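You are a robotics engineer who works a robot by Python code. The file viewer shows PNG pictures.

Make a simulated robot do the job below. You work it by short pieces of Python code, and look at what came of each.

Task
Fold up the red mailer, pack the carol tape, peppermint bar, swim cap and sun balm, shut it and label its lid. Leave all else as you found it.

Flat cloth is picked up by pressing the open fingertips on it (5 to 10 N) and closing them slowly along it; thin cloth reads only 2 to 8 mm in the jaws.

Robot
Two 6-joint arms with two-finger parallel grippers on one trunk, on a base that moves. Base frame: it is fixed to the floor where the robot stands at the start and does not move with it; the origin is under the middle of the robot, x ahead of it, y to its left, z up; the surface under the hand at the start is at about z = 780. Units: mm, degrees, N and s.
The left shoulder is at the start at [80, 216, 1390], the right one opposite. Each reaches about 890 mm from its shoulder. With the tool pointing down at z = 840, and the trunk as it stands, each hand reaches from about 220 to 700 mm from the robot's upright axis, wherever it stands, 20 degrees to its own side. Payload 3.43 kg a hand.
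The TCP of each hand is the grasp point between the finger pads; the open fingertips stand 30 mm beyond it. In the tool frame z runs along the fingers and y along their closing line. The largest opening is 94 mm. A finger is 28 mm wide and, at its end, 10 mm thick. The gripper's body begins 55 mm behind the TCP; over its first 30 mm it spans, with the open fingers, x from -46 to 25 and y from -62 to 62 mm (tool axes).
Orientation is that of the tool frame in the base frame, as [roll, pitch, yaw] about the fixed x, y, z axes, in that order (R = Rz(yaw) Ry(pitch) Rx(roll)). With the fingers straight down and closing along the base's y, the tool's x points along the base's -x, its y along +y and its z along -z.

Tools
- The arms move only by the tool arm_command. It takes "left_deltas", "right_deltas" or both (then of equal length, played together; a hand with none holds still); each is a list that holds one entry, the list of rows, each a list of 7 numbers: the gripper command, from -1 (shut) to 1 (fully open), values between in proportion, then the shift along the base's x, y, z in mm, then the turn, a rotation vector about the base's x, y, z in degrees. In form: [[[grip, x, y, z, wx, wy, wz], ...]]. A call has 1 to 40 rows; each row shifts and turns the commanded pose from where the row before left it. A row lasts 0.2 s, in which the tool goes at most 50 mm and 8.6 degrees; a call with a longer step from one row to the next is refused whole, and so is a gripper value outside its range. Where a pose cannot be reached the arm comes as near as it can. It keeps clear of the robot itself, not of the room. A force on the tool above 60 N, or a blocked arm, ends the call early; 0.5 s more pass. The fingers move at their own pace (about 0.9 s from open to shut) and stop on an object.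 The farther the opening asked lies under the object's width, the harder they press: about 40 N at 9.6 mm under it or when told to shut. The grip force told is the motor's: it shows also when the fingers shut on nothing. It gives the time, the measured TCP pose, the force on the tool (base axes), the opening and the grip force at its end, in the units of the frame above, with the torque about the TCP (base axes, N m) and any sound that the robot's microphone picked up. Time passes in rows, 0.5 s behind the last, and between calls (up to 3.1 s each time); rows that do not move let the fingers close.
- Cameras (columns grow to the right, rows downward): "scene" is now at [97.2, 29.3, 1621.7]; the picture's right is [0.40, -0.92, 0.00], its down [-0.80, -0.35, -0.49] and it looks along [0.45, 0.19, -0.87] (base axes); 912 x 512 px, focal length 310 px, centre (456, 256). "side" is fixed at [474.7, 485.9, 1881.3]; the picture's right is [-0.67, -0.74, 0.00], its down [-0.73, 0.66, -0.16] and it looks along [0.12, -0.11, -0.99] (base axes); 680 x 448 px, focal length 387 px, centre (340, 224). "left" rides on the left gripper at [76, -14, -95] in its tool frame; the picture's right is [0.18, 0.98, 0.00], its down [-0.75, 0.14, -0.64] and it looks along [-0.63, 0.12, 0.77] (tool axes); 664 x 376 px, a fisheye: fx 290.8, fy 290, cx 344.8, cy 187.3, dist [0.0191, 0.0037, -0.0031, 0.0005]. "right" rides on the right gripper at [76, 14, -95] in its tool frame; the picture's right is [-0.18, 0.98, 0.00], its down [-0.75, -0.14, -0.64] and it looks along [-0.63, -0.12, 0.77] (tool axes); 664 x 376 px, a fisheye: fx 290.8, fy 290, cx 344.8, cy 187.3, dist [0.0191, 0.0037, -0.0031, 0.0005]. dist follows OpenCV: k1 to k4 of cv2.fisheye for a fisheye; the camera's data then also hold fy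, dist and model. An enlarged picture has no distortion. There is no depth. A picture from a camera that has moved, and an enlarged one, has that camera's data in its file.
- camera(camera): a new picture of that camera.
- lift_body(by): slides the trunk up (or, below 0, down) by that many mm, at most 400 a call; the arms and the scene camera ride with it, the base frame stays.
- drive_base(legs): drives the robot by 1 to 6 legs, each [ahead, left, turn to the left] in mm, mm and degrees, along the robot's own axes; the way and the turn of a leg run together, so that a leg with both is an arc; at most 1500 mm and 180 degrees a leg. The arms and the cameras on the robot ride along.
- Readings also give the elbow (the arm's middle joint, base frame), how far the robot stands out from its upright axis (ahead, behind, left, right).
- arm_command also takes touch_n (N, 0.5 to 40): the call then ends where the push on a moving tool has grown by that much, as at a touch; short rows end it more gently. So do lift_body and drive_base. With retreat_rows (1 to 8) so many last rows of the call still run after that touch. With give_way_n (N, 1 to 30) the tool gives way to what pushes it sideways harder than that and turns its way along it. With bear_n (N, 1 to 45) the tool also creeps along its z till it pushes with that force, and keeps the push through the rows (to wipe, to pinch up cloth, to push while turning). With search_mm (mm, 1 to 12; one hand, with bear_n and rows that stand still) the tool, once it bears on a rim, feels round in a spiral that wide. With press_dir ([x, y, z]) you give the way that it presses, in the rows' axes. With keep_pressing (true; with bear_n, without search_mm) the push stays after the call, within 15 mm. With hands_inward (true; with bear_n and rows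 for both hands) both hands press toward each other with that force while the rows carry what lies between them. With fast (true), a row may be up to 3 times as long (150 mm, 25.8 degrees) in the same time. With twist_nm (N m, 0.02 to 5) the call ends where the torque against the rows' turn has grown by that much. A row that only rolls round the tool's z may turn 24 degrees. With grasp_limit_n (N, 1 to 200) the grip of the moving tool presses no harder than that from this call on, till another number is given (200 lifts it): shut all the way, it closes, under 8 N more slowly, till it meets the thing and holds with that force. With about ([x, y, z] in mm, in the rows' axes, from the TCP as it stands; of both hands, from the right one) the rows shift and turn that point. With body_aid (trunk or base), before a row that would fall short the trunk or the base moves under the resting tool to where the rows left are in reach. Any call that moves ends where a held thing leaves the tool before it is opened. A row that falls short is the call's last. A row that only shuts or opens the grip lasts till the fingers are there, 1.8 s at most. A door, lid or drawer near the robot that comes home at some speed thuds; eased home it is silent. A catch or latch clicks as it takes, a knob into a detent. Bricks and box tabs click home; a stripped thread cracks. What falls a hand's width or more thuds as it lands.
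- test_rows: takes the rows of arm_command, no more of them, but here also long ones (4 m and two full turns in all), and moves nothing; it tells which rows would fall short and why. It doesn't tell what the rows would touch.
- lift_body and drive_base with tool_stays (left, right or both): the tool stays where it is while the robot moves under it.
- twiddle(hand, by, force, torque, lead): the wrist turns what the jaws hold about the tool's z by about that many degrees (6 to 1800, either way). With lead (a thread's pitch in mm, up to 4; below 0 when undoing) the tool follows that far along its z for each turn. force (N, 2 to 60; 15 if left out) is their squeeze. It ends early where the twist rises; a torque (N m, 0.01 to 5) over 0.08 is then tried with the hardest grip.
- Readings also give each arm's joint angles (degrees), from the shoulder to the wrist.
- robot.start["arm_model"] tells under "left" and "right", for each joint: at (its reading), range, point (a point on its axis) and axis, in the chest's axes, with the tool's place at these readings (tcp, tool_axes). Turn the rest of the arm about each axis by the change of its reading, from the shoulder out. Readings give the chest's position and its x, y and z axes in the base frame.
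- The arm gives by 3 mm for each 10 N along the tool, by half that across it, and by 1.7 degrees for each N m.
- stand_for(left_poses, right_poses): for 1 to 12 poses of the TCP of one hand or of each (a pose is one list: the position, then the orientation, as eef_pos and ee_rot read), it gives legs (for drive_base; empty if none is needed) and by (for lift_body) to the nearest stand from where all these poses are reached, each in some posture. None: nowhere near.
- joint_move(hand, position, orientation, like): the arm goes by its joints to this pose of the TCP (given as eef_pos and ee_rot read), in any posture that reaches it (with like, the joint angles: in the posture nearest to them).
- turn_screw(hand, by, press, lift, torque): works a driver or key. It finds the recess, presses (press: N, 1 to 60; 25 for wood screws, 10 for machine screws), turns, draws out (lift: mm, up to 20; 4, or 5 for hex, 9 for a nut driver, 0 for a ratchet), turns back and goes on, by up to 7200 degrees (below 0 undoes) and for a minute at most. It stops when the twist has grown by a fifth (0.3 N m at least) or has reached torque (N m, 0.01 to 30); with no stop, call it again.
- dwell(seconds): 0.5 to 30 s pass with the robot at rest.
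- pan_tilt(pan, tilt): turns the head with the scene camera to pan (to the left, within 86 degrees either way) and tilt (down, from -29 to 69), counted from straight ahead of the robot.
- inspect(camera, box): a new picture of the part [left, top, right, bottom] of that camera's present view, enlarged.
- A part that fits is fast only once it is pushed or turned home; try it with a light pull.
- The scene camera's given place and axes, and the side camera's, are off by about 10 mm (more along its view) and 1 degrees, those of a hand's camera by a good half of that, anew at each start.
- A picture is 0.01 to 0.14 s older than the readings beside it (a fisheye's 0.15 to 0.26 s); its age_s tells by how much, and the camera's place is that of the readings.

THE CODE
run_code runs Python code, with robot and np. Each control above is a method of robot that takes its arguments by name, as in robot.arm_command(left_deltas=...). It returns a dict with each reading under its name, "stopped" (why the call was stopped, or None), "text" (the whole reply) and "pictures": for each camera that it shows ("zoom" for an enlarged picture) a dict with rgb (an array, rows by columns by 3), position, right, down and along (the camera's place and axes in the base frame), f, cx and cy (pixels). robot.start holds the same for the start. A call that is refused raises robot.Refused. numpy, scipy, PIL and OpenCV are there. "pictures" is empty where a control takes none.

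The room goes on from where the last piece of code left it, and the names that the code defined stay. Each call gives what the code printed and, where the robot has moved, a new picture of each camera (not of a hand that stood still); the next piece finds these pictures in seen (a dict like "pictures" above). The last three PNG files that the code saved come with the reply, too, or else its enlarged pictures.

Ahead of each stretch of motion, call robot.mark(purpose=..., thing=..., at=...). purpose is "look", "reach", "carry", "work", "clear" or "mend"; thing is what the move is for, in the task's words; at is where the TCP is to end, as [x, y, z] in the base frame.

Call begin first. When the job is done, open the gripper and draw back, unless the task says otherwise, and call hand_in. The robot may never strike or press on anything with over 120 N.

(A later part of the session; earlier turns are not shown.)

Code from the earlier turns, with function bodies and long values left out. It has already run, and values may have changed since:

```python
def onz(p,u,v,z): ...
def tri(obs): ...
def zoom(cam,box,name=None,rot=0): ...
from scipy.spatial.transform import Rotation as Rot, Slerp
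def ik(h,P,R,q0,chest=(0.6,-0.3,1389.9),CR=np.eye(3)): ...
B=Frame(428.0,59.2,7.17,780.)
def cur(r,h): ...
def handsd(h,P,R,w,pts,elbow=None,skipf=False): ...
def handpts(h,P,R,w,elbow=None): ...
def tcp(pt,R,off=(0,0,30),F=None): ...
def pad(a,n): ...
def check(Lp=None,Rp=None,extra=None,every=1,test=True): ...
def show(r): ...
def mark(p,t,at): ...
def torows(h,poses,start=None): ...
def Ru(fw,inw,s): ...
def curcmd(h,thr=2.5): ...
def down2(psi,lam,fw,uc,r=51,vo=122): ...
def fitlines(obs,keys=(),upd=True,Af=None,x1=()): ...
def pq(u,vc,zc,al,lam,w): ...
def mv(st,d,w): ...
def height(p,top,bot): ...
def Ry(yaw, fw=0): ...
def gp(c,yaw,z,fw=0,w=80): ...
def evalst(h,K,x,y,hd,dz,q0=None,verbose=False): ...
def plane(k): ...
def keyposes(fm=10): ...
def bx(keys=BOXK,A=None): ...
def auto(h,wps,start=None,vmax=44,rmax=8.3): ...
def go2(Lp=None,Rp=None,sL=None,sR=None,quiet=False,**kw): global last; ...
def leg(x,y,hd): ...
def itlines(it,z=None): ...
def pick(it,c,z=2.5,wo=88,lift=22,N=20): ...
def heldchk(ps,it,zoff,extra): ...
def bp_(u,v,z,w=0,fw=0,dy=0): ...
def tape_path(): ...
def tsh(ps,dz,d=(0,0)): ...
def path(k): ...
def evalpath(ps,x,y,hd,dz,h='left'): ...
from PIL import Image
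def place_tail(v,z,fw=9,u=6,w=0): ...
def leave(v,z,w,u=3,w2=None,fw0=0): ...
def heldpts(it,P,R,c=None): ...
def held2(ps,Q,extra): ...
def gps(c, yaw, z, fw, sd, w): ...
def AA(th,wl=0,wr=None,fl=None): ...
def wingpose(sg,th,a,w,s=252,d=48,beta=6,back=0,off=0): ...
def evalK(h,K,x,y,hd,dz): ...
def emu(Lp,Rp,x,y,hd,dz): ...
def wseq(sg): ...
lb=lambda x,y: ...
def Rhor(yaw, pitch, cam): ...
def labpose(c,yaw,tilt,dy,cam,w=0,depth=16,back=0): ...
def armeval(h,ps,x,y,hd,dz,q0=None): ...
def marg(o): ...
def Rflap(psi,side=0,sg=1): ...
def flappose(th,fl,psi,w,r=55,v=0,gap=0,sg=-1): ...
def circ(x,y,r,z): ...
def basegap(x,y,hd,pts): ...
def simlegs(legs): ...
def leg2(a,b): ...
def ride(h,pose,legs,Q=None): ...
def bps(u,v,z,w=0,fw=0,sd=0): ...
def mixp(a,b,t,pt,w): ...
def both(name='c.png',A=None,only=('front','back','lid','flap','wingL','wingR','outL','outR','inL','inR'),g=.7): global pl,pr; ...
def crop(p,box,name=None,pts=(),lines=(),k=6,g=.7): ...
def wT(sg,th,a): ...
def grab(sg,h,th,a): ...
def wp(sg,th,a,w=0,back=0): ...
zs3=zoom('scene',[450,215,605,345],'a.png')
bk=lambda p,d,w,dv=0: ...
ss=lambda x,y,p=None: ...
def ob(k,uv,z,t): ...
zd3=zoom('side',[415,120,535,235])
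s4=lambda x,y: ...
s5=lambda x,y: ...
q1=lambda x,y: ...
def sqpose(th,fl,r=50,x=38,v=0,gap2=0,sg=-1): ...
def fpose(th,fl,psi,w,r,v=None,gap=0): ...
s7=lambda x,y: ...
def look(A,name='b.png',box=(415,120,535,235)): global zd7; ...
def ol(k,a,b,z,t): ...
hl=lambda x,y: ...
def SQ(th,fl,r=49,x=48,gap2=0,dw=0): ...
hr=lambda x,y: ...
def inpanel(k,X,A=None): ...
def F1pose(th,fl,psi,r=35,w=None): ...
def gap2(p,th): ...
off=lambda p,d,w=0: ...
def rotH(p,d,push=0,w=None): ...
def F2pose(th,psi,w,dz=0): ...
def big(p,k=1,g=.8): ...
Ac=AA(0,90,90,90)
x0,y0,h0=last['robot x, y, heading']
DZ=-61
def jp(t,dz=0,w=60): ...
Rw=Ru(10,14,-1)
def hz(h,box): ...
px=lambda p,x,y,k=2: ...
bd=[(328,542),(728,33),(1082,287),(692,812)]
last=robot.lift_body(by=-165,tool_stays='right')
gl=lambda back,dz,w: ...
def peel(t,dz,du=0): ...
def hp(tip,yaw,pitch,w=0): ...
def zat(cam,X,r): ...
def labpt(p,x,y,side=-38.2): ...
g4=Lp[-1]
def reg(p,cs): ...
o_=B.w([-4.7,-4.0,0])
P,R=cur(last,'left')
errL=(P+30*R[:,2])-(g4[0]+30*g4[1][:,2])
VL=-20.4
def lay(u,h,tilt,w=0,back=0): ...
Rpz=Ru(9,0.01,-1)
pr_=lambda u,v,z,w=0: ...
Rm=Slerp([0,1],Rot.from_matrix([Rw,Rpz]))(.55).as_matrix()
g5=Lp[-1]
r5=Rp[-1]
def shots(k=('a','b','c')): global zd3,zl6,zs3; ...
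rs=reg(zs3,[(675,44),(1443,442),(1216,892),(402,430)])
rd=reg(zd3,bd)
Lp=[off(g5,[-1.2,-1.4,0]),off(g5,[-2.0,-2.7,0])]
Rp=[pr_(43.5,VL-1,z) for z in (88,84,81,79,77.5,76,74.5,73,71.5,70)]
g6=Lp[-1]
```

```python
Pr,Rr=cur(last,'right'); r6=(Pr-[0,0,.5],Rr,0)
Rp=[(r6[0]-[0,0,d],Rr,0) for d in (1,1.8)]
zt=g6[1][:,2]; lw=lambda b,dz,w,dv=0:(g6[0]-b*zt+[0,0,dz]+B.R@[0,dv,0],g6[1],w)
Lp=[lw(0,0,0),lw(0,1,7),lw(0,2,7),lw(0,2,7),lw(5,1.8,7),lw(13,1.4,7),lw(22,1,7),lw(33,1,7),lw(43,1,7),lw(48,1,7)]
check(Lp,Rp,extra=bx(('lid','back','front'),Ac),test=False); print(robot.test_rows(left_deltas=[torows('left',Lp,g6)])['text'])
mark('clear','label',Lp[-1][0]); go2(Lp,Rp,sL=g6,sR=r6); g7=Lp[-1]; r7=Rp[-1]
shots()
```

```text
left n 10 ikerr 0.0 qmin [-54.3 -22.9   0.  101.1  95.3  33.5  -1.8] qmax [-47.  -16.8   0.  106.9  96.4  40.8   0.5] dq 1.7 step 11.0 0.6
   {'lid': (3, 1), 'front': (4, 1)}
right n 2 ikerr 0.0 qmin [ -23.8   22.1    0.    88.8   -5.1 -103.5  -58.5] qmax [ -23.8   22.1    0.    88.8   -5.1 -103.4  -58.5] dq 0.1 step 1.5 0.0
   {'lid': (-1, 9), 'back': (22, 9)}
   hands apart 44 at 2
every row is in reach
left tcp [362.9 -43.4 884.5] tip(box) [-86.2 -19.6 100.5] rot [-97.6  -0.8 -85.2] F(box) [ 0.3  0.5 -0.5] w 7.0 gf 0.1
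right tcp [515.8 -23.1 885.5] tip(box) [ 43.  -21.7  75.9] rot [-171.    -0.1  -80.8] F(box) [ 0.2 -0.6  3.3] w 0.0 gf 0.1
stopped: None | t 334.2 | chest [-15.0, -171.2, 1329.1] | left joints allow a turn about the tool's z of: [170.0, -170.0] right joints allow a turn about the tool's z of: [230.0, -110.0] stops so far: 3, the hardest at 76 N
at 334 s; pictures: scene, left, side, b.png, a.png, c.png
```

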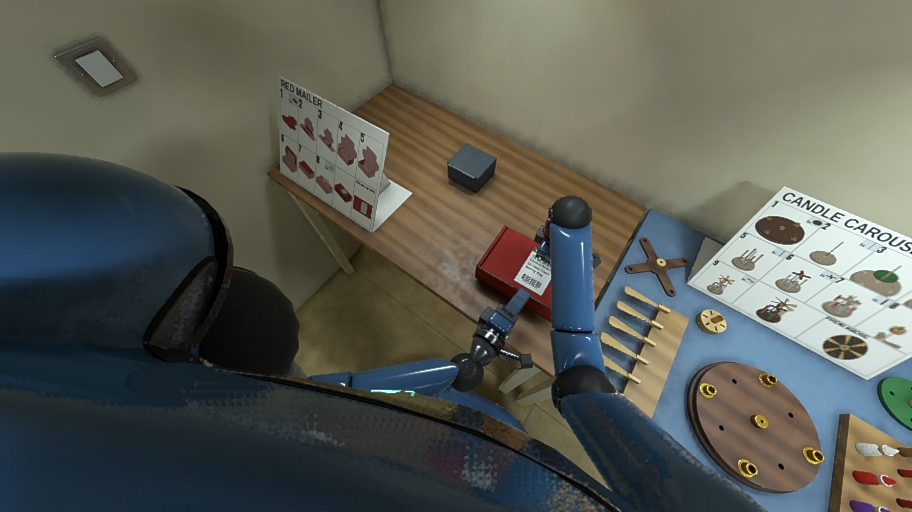

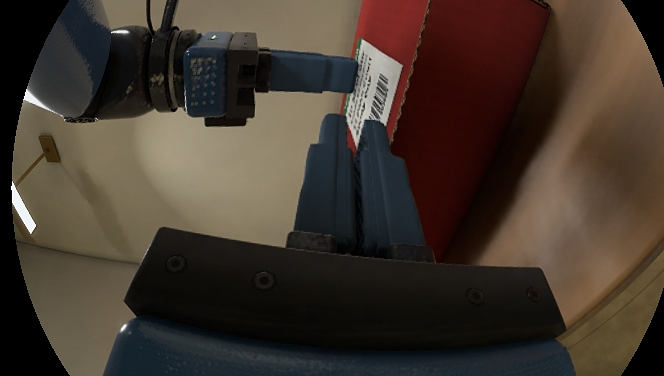

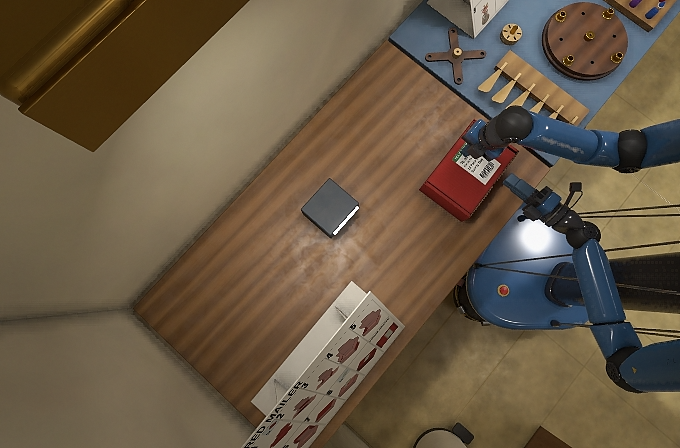

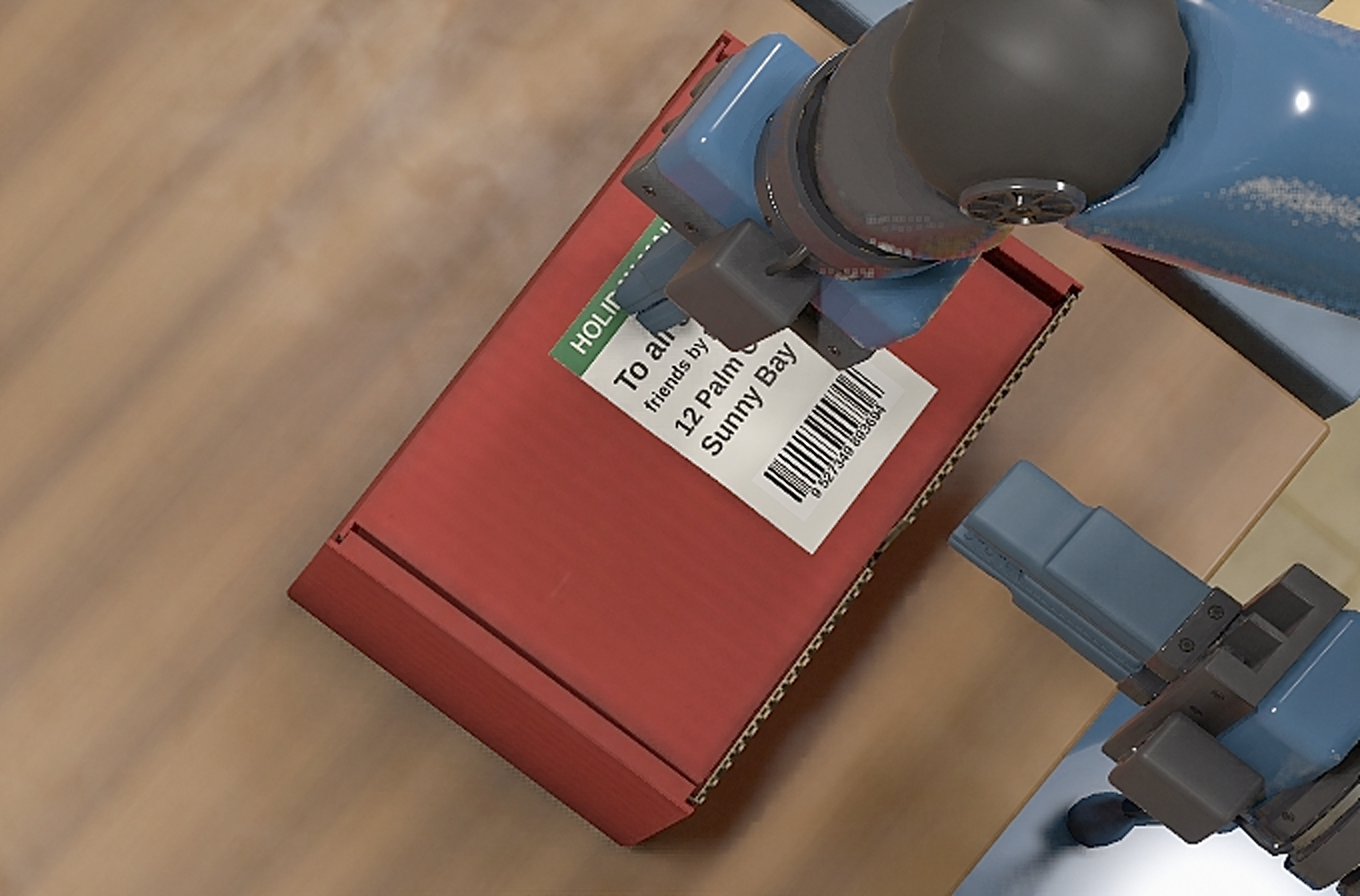

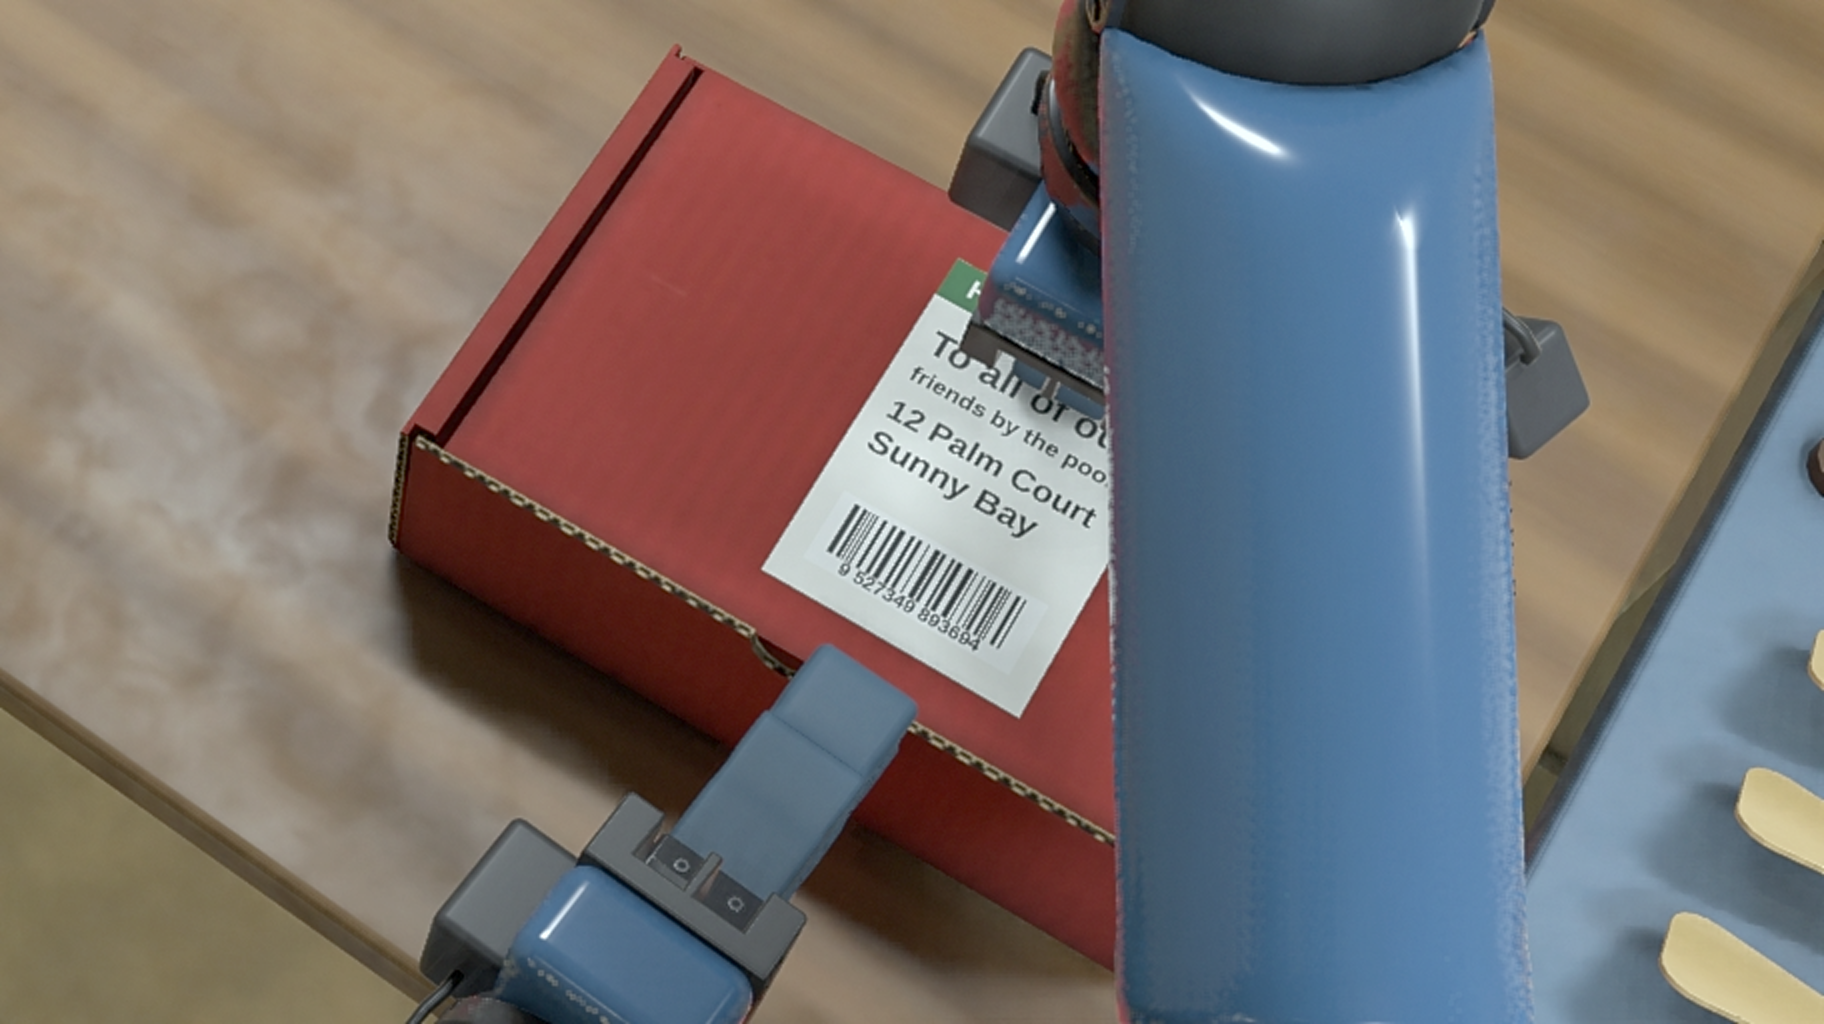

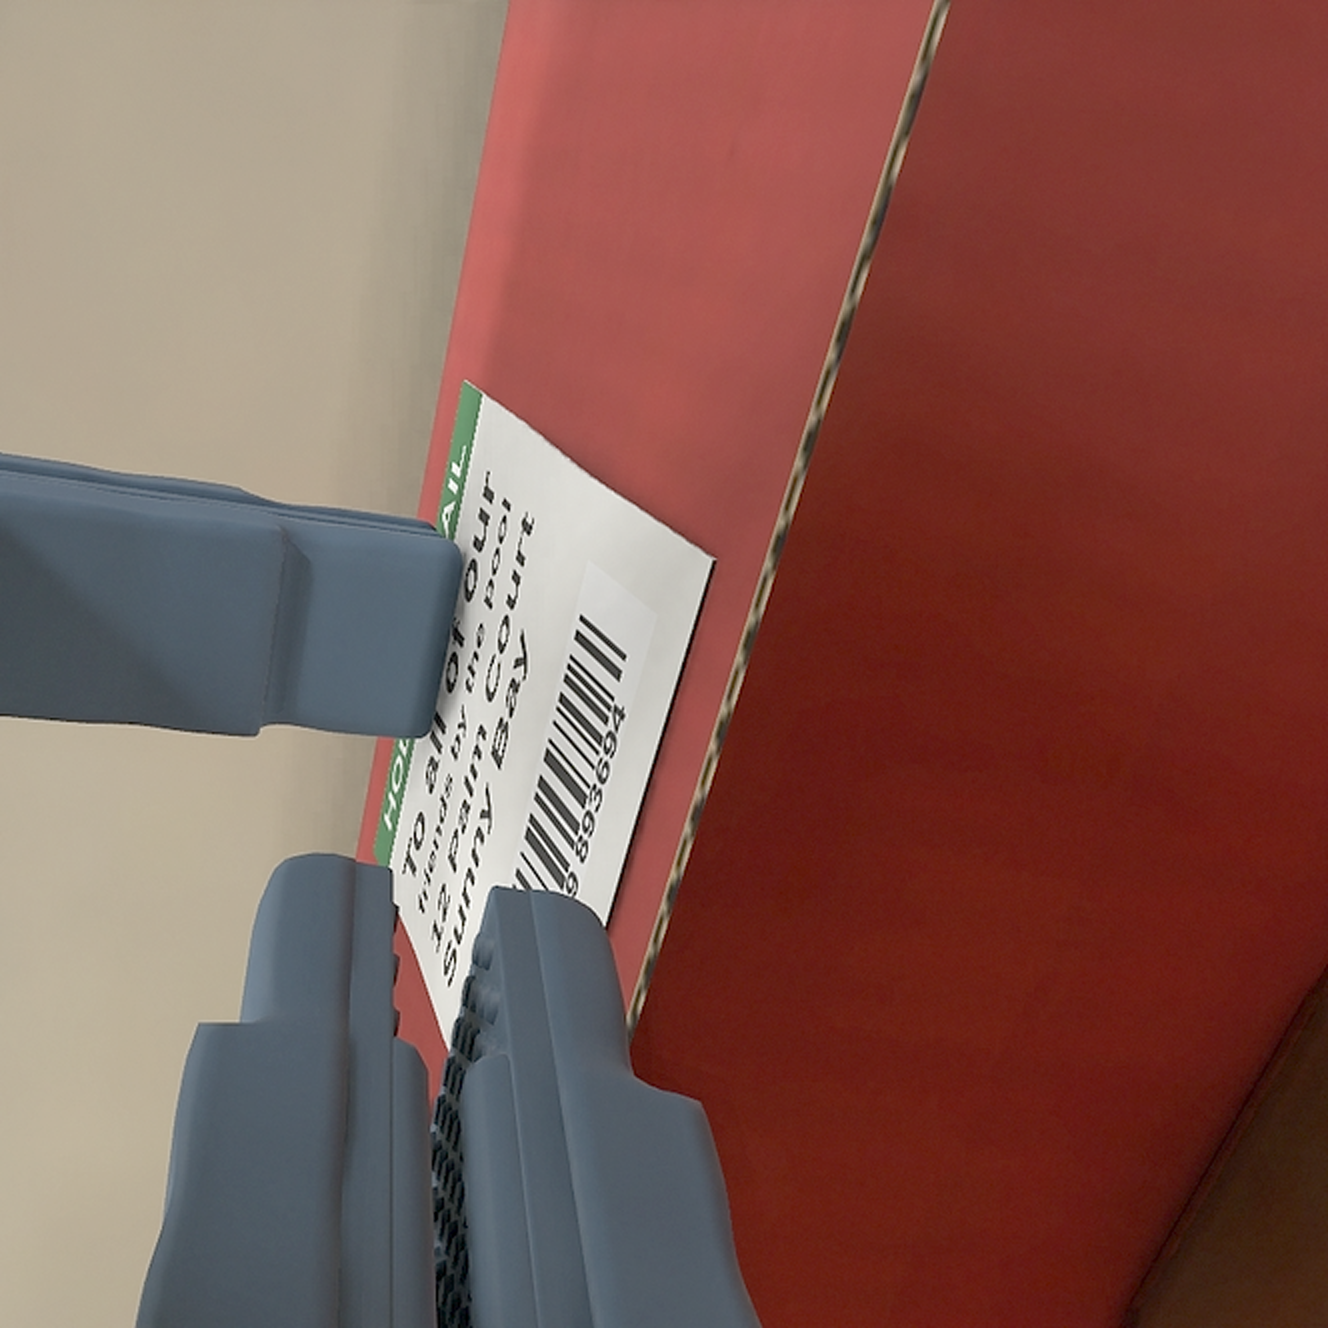

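```python
def wiperows(steps): return [[-1.]+[float(x) for x in B.R@np.array([du,dv,dz],float)]+[0,0,0] for du,dv,dz in steps]
rows=wiperows([(0,0,0)]*3+[(-3,0,0),(-6,0,0),(-8,0,0),(-8,0,0),(-8,0,0),(-7,0,0)])
print(robot.test_rows(right_deltas=[rows+wiperows([(-45,0,-4)])])['text'])
mark('work','label',pr_(-40,VL,74)[0]); last=robot.arm_command(right_deltas=[rows],bear_n=7); show(last)
shots()
```

```text
every row is in reach
left tcp [362.9 -43.4 884.4] tip(box) [-86.2 -19.6 100.4] rot [-97.6  -0.8 -85.2] F(box) [ 0.2  0.3 -0.1] w 7.0 gf 0.0
right tcp [478.1 -27.9 885.6] tip(box) [  5.2 -20.4  76. ] rot [-170.6    0.   -80.8] F(box) [ 5.   0.3 10.5] w 0.0 gf 0.1
stopped: None | t 336.5 | chest [-16.4, -169.6, 1328.6] | right joints allow a turn about the tool's z of: [220.0, -110.0] stops so far: 3, the hardest at 76 N
at 336 s; pictures: scene, right, side, b.png, a.png, c.png
```

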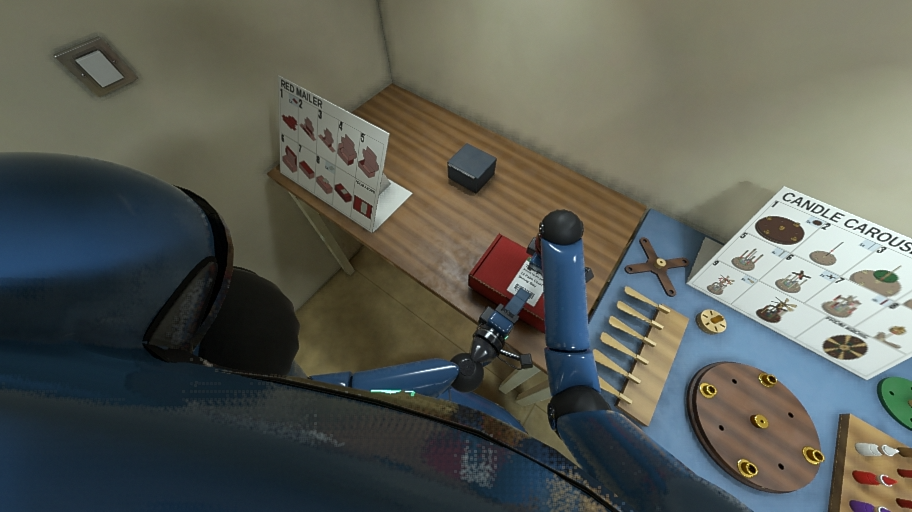

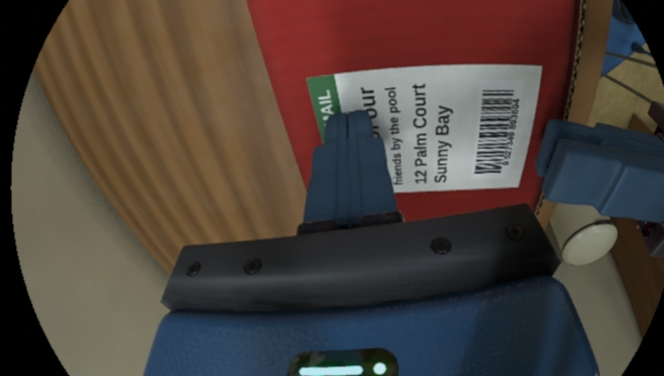

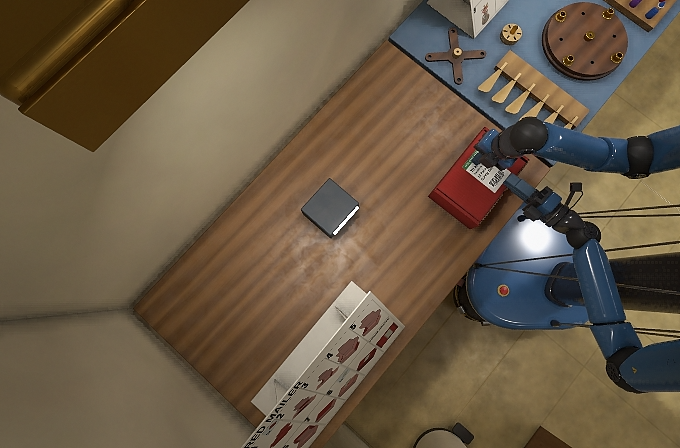

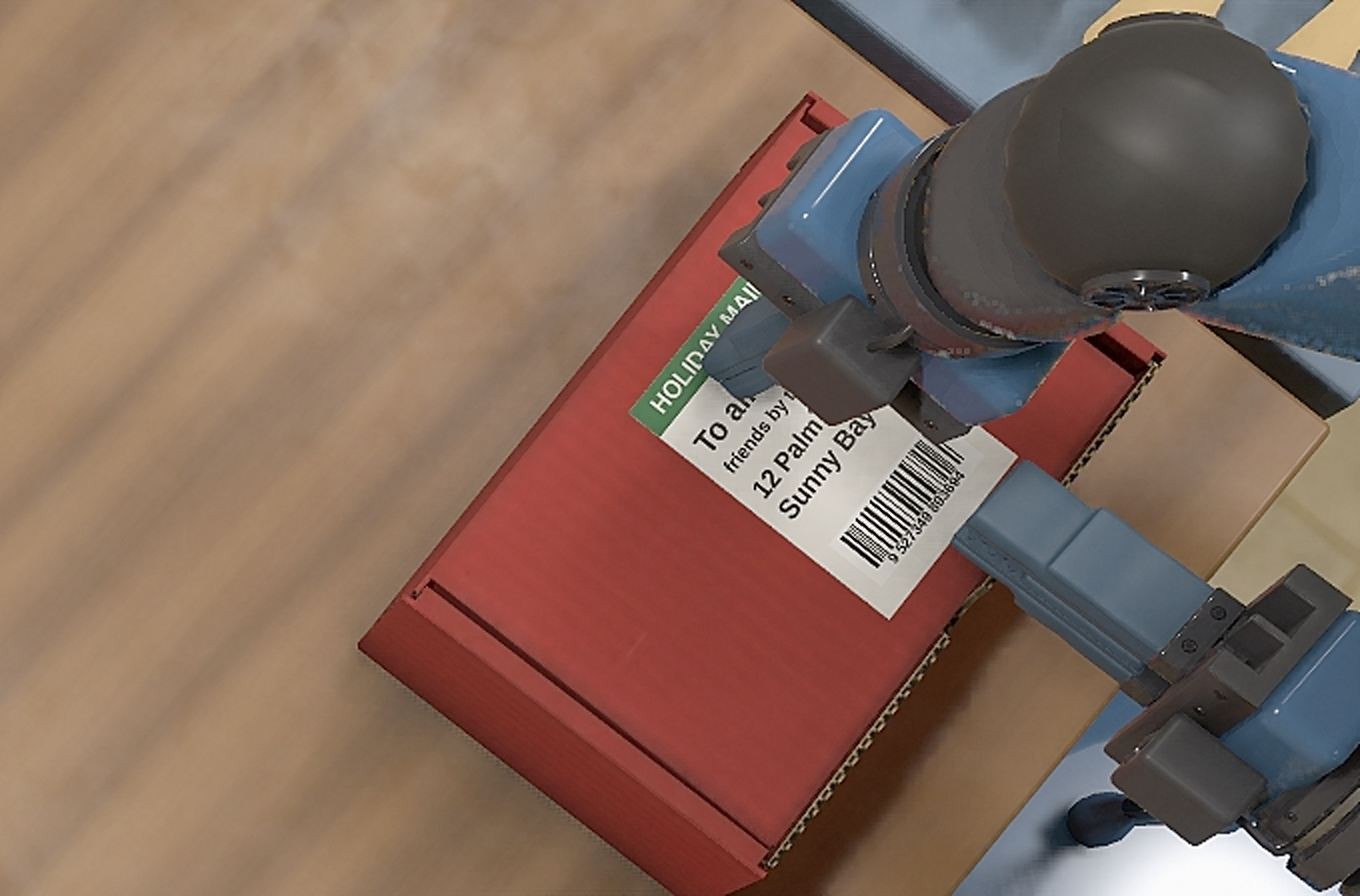

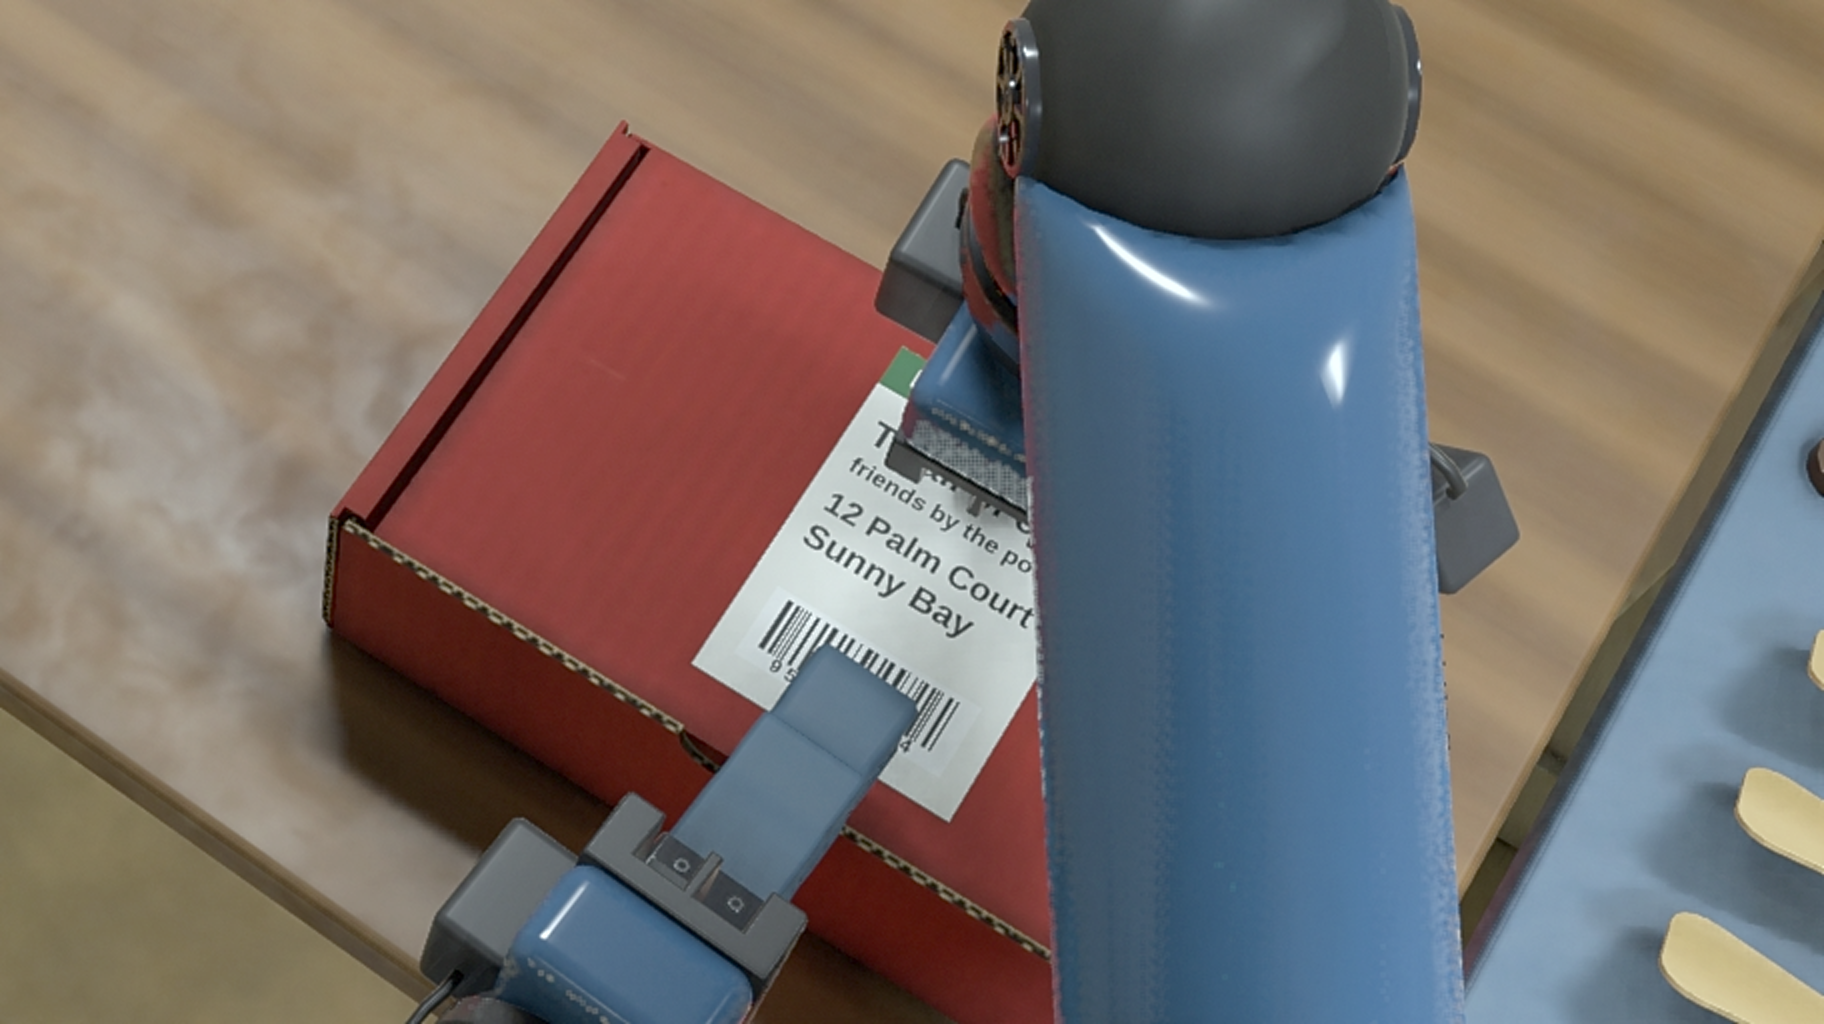

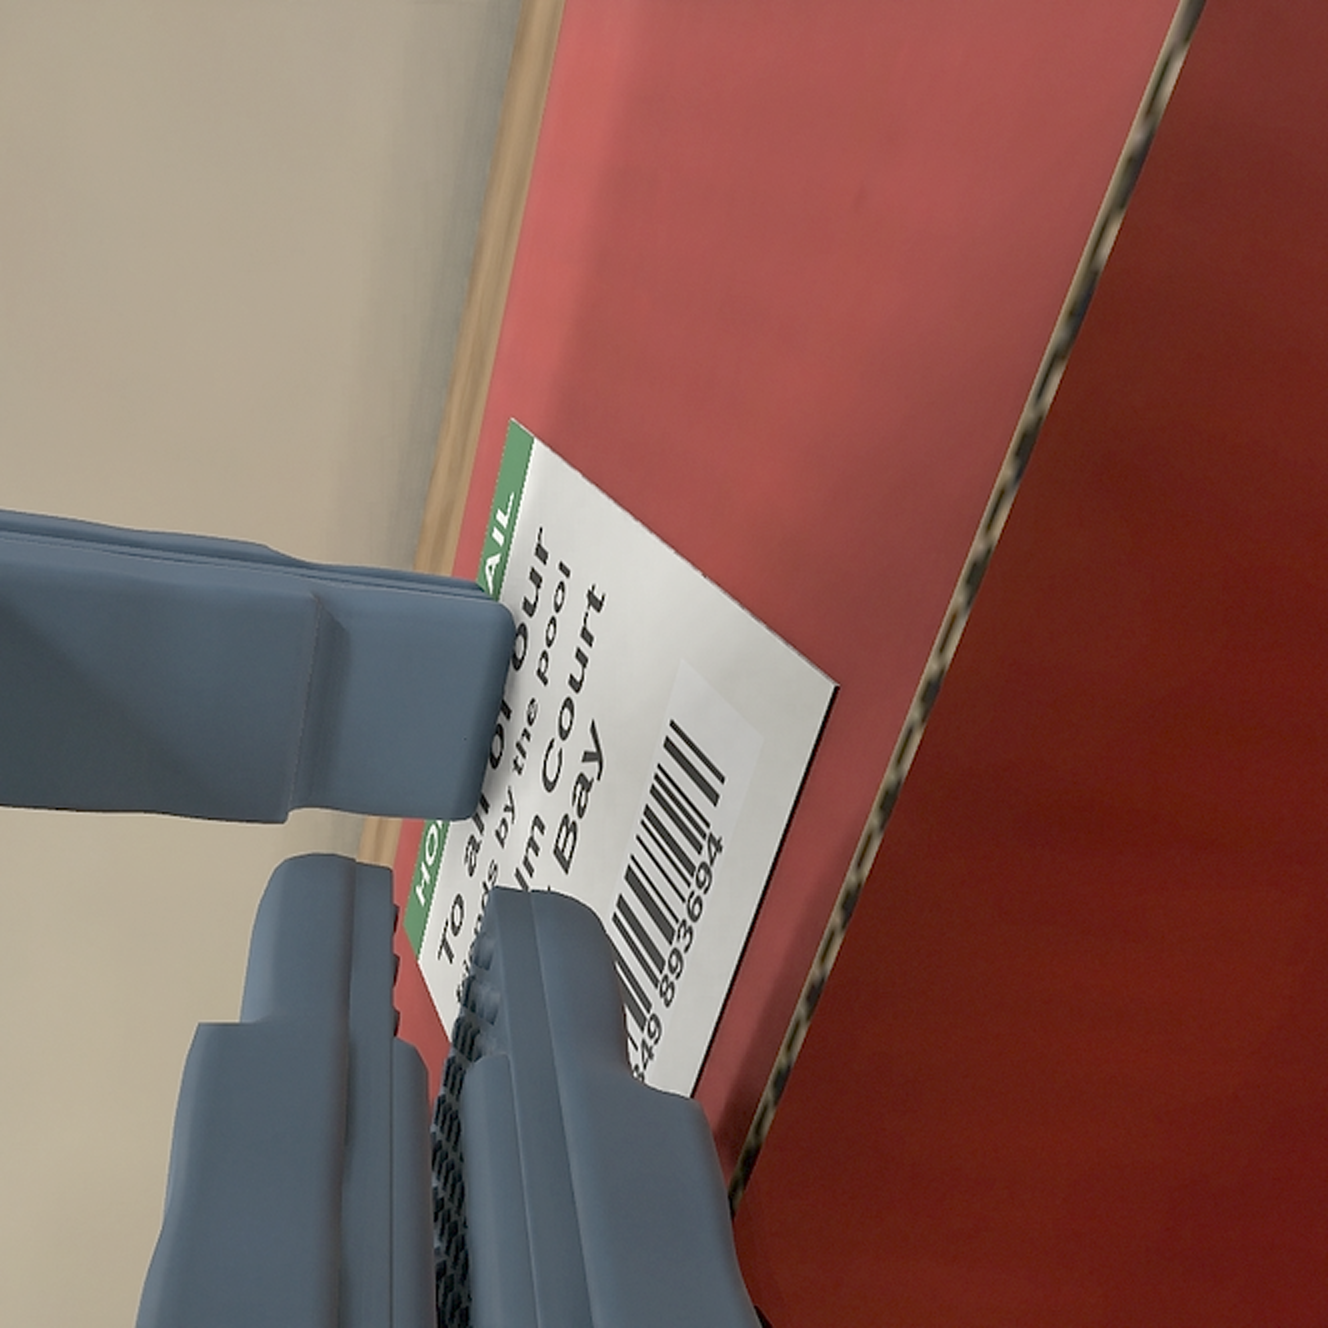

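```python
rd=reg(zd3,bd)   # old registration of the fixed side camera
new=[onz(*px(rd,*q),76) for q in ((399,597),(811,92),(1167,356),(766,872))]; new=np.array(new); c_=new.mean(0)
e_=(new[0]-new[1]+new[3]-new[2]); dyaw=-np.degrees(np.arctan2(e_[0],e_[1])); print(new,c_,dyaw)
Bold=(B.o.copy(),B.yaw); o_=B.w([c_[0],c_[1],0]); B.set(o_[0],o_[1],B.yaw+dyaw); print(B.o,B.yaw)
Pr,Rr=cur(last,'right'); print('right tip',B.b(Pr+30*Rr[:,2]),'left tip',B.b(g7[0]+30*g7[1][:,2]))
ch=np.array(last['chest position']); CR=np.array(last['chest axes']).T
for fw in (9,12,14):
    R_=Ru(fw,0.01,-1); print(fw,armeval('right',[(tcp([u,VL,z],R_),R_,0) for u,z in ((6,84),(6,71),(-32,84),(-32,70))],*ch[:2],h0,DZ,last['right_joint angles'])[:,:5].tolist())
```

```text
reg [ 0.5 -1.8  9.9 -0.5] [ 1. -1. -2. -0.  2.  1. -0. -0.]
[[  46.2  120.5   76. ]
 [  40.2 -120.    76. ]
 [-114.  -117.1   76. ]
 [-109.   120.8   76. ]] [-34.1   1.   76. ] -1.3194705988828548
[440.7 -12.2 780. ] 7.880529401117144
right tip [ 39.8 -20.5  76. ] left tip [-53.2 -21.5  98.4]
9 [[3.389257445262868e-09, 102.89847635249417, -109.69571755596422, 221.37984235751034, 288.4738532330462], [2.288263789104245e-13, 101.36593242441958, -107.50931195076828, 220.30528177360617, 286.7596649263599], [4.3923403767863193e-13, 108.63941944305974, -111.57826684333656, 209.78690543525892, 263.36568212706015], [2.0184968817488854e-13, 106.97837508006714, -109.16079122775355, 209.32027067633203, 261.64951888547046]]
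12 [[2.4079334759313433e-13, 104.54159663586617, -107.58948603784658, 217.0040919564525, 279.937267668557], [1.594279766392815e-13, 102.9943467621696, -105.39332177072689, 216.13263420779367, 278.2768879380102], [4.030268270643512e-09, 110.06623308143712, -109.45819446406111, 207.11307633979712, 255.6017721953337], [3.565778213460357e-14, 108.38528352419536, -107.03186992180683, 206.94119849543014, 253.995712115944]]
14 [[2.898433685911758e-12, 105.5446231093454, -106.12335951780739, 214.3897291082527, 274.3747210474443], [3.9107101021700635e-13, 103.9847202075636, -103.92255094711669, 213.66870820262506, 272.7632209974918], [9.251885518443252e-11, 110.92724856143523, -107.991373497953, 205.7000862046949, 250.60402988150065], [2.504859667825501e-13, 109.23032164663597, -105.56202150796555, 205.7335955283833, 249.08545766890043]]
at 336 s; pictures: none, as the robot has not moved
```

```python
Rpz=Ru(9.5,0.01,-1); sR=(*curcmd('right'),0); print('cmd tip',B.b(sR[0]+30*sR[1][:,2]))
Rp=[pr_(39.5,VL,77.5),pr_(36,VL,83),pr_(24,VL,85),pr_(11,VL,83.5),pr_(6,VL,79),pr_(6,VL,75.5),pr_(6,VL,73),pr_(6,VL,71.5),pr_(6,VL,71.5),pr_(6,VL,71.5)]
Lp=auto('left',[(*hp(B.w([-52,-5,120]),5,3,20),2),(*hp(B.w([-46,60,150]),4,-7,55),3),(*hp(B.w([-30,150,168]),3,-13,90),5)],start=g7)
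q=last['left_joint angles']
for p in Lp:
    q,e=ik('left',p[0],p[1],q,ch,CR); print(B.b(p[0]+30*p[1][:,2]).round(),q)
print(armeval('left',Lp,*ch[:2],h0,DZ,last['left_joint angles'])[:,3:5].min(0))
check(Lp,Rp,extra=bx(('lid','back','front','outL'),Ac))
```

```text
cmd tip [ 38.3 -20.7  71.1]
[-53. -16. 107.] [-53.5 -23.2   0.  106.9  91.1  39.9   3.5]
[-52.  -5. 120.] [-51.  -24.5   0.  108.2  86.8  37.5   6.3]
[-51.  13. 131.] [-46.2 -26.    0.  108.7  78.1  33.3  14. ]
[-48.  37. 142.] [-38.8 -27.6   0.  109.1  64.6  27.5  26.5]
[-46.  60. 150.] [-30.8 -28.4   0.  108.5  44.5  23.4  45.9]
[-43.  82. 155.] [-22.8 -28.8   0.  108.7  24.2  19.9  65.9]
[-38. 106. 160.] [-14.  -28.5   0.  108.5  -2.4  19.4  92.4]
[-34. 128. 164.] [ -6.3 -27.7   0.  107.9 -23.3  22.1 113.4]
[-31. 144. 167.] [ -1.  -26.7   0.  107.  -33.6  25.7 123.9]
[-30. 150. 168.] [  1.  -26.    0.  105.9 -35.7  28.2 126.1]
[213.6 193.2]
left n 10 ikerr 0.0 qmin [-53.5 -28.8   0.  105.9 -35.7  19.4   3.5] qmax [  1.  -23.2   0.  109.1  91.1  39.9 126.1] dq 26.7 step 26.2 3.3
   {'lid': (13, 0), 'front': (14, 0), 'outL': (24, 8)}
right n 10 ikerr 0.0 qmin [ -29.3   13.     0.    96.8   -6.4 -109.   -54.9] qmax [ -26.6   17.2    0.   102.6   -5.9 -106.4  -52.4] dq 2.3 step 13.1 1.3
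   {'lid': (-3, 7), 'back': (26, 0)}
   hands apart 4 at 2
    every row is in reach
at 336 s; pictures: scene, side
```

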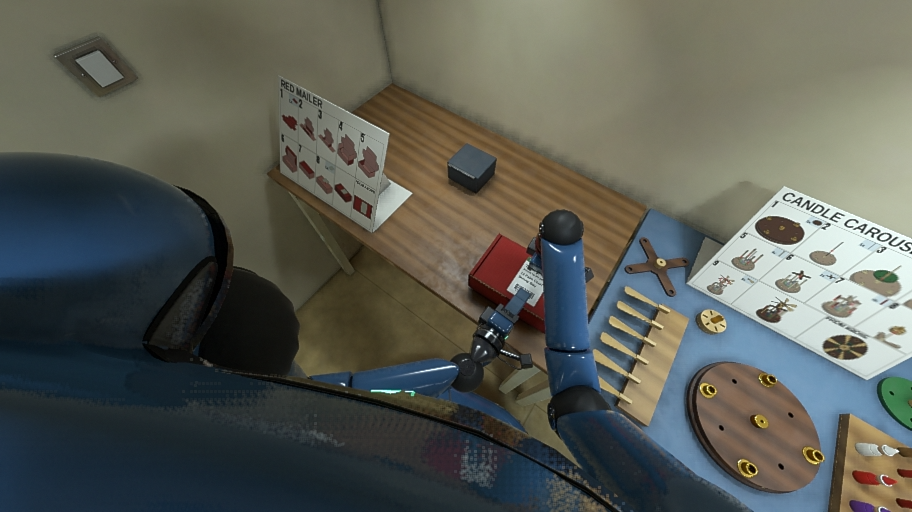

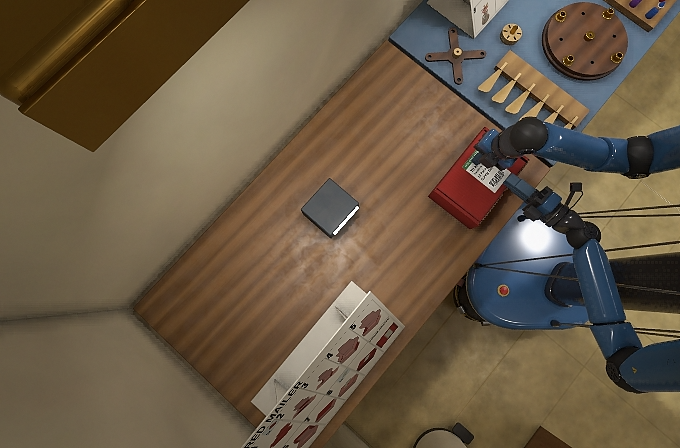

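```python
Rp=[pr_(39,VL,74),pr_(39.5,VL,78),pr_(38,VL,82),pr_(31,VL,84),pr_(20,VL,84.5),pr_(10,VL,83),pr_(6,VL,79),pr_(6,VL,75.5),pr_(6,VL,73),pr_(6,VL,71.5),pr_(6,VL,71.5),pr_(6,VL,71.5)]
Lp=auto('left',[(*hp(B.w([-56,15,105]),5,4,10),2),(*hp(B.w([-54,80,130]),4,-4,35),4),(*hp(B.w([-34,155,168]),3,-13,90),5)],start=g7)
q=last['left_joint angles']; qs=[]
for p in Lp:
    q,e=ik('left',p[0],p[1],q,ch,CR); qs.append(q[4:6].round().tolist())
print(qs,armeval('left',Lp,*ch[:2],h0,DZ,last['left_joint angles'])[:,3:5].min(0))
check(Lp,Rp,extra=bx(('lid','back','front','outL'),Ac))
n=max(len(Lp),len(Rp)); LP=[g7]+pad(Lp,n); RP=[sR]+pad(Rp,n)
gap=min(handsd('left',*LP[min(max(i+k,0),n)][:3],handpts('right',*RP[i][:3])).min() for i in range(n+1) for k in (-1,0,1)); print('gap',gap)
if gap>15 and 'every row is in reach' in robot.test_rows(left_deltas=[torows('left',pad(Lp,n),g7)],right_deltas=[torows('right',pad(Rp,n),sR)])['text']:
    mark('work','label',Rp[-1][0]); go2(Lp,Rp,sL=g7,sR=sR); g8=Lp[-1]; r8=Rp[-1]
    zd3=zoom('side',[420,120,533,233]); Image.fromarray(big(zd3,2,.7)).save('b.png')
    zr=hz('right',[290,40,620,220]); Image.fromarray(big(zr,2,.7)).save('c.png')
```

```text
[[90.0, 38.0], [84.0, 34.0], [76.0, 29.0], [65.0, 25.0], [52.0, 22.0], [33.0, 19.0], [10.0, 18.0], [-15.0, 20.0], [-31.0, 23.0], [-38.0, 27.0], [-38.0, 29.0]] [209.5 196.3]
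left n 11 ikerr 0.0 qmin [-51.9 -30.2   0.  106.2 -38.4  18.1   4.6] qmax [  2.8 -24.1   0.  108.2  90.4  38.3 128.9] dq 24.5 step 22.9 2.0
   {'lid': (11, 0), 'front': (11, 0), 'outL': (23, 6)}
right n 12 ikerr 0.0 qmin [ -29.3   13.     0.    96.5   -6.4 -109.   -54.9] qmax [ -26.6   17.3    0.   102.6   -5.9 -105.8  -52.4] dq 1.9 step 11.0 1.3
   {'lid': (-3, 9), 'back': (26, 0)}
   hands apart 38 at 3
    every row is in reach
gap 34.72211663218802
left tcp [357.8 133.9 941.8] tip(box) [-33.  153.5 168.8] rot [-76.5  -0.2 -87.4] F(box) [0.2 0.1 0.5] w 89.8 gf 0.1
right tcp [444.4 -33.9 885.3] tip(box) [  5.7 -22.   75.7] rot [-170.5   -0.1  -82.2] F(box) [-0.4 -1.5  6.6] w 0.0 gf 0.1
stopped: None | t 339.0 | chest [-16.4, -169.9, 1328.6] | left joints allow a turn about the tool's z of: [300.0, -40.0] right joints allow a turn about the tool's z of: [220.0, -120.0] stops so far: 3, the hardest at 76 N
at 339 s; pictures: scene, right, left, side, b.png, c.png
```

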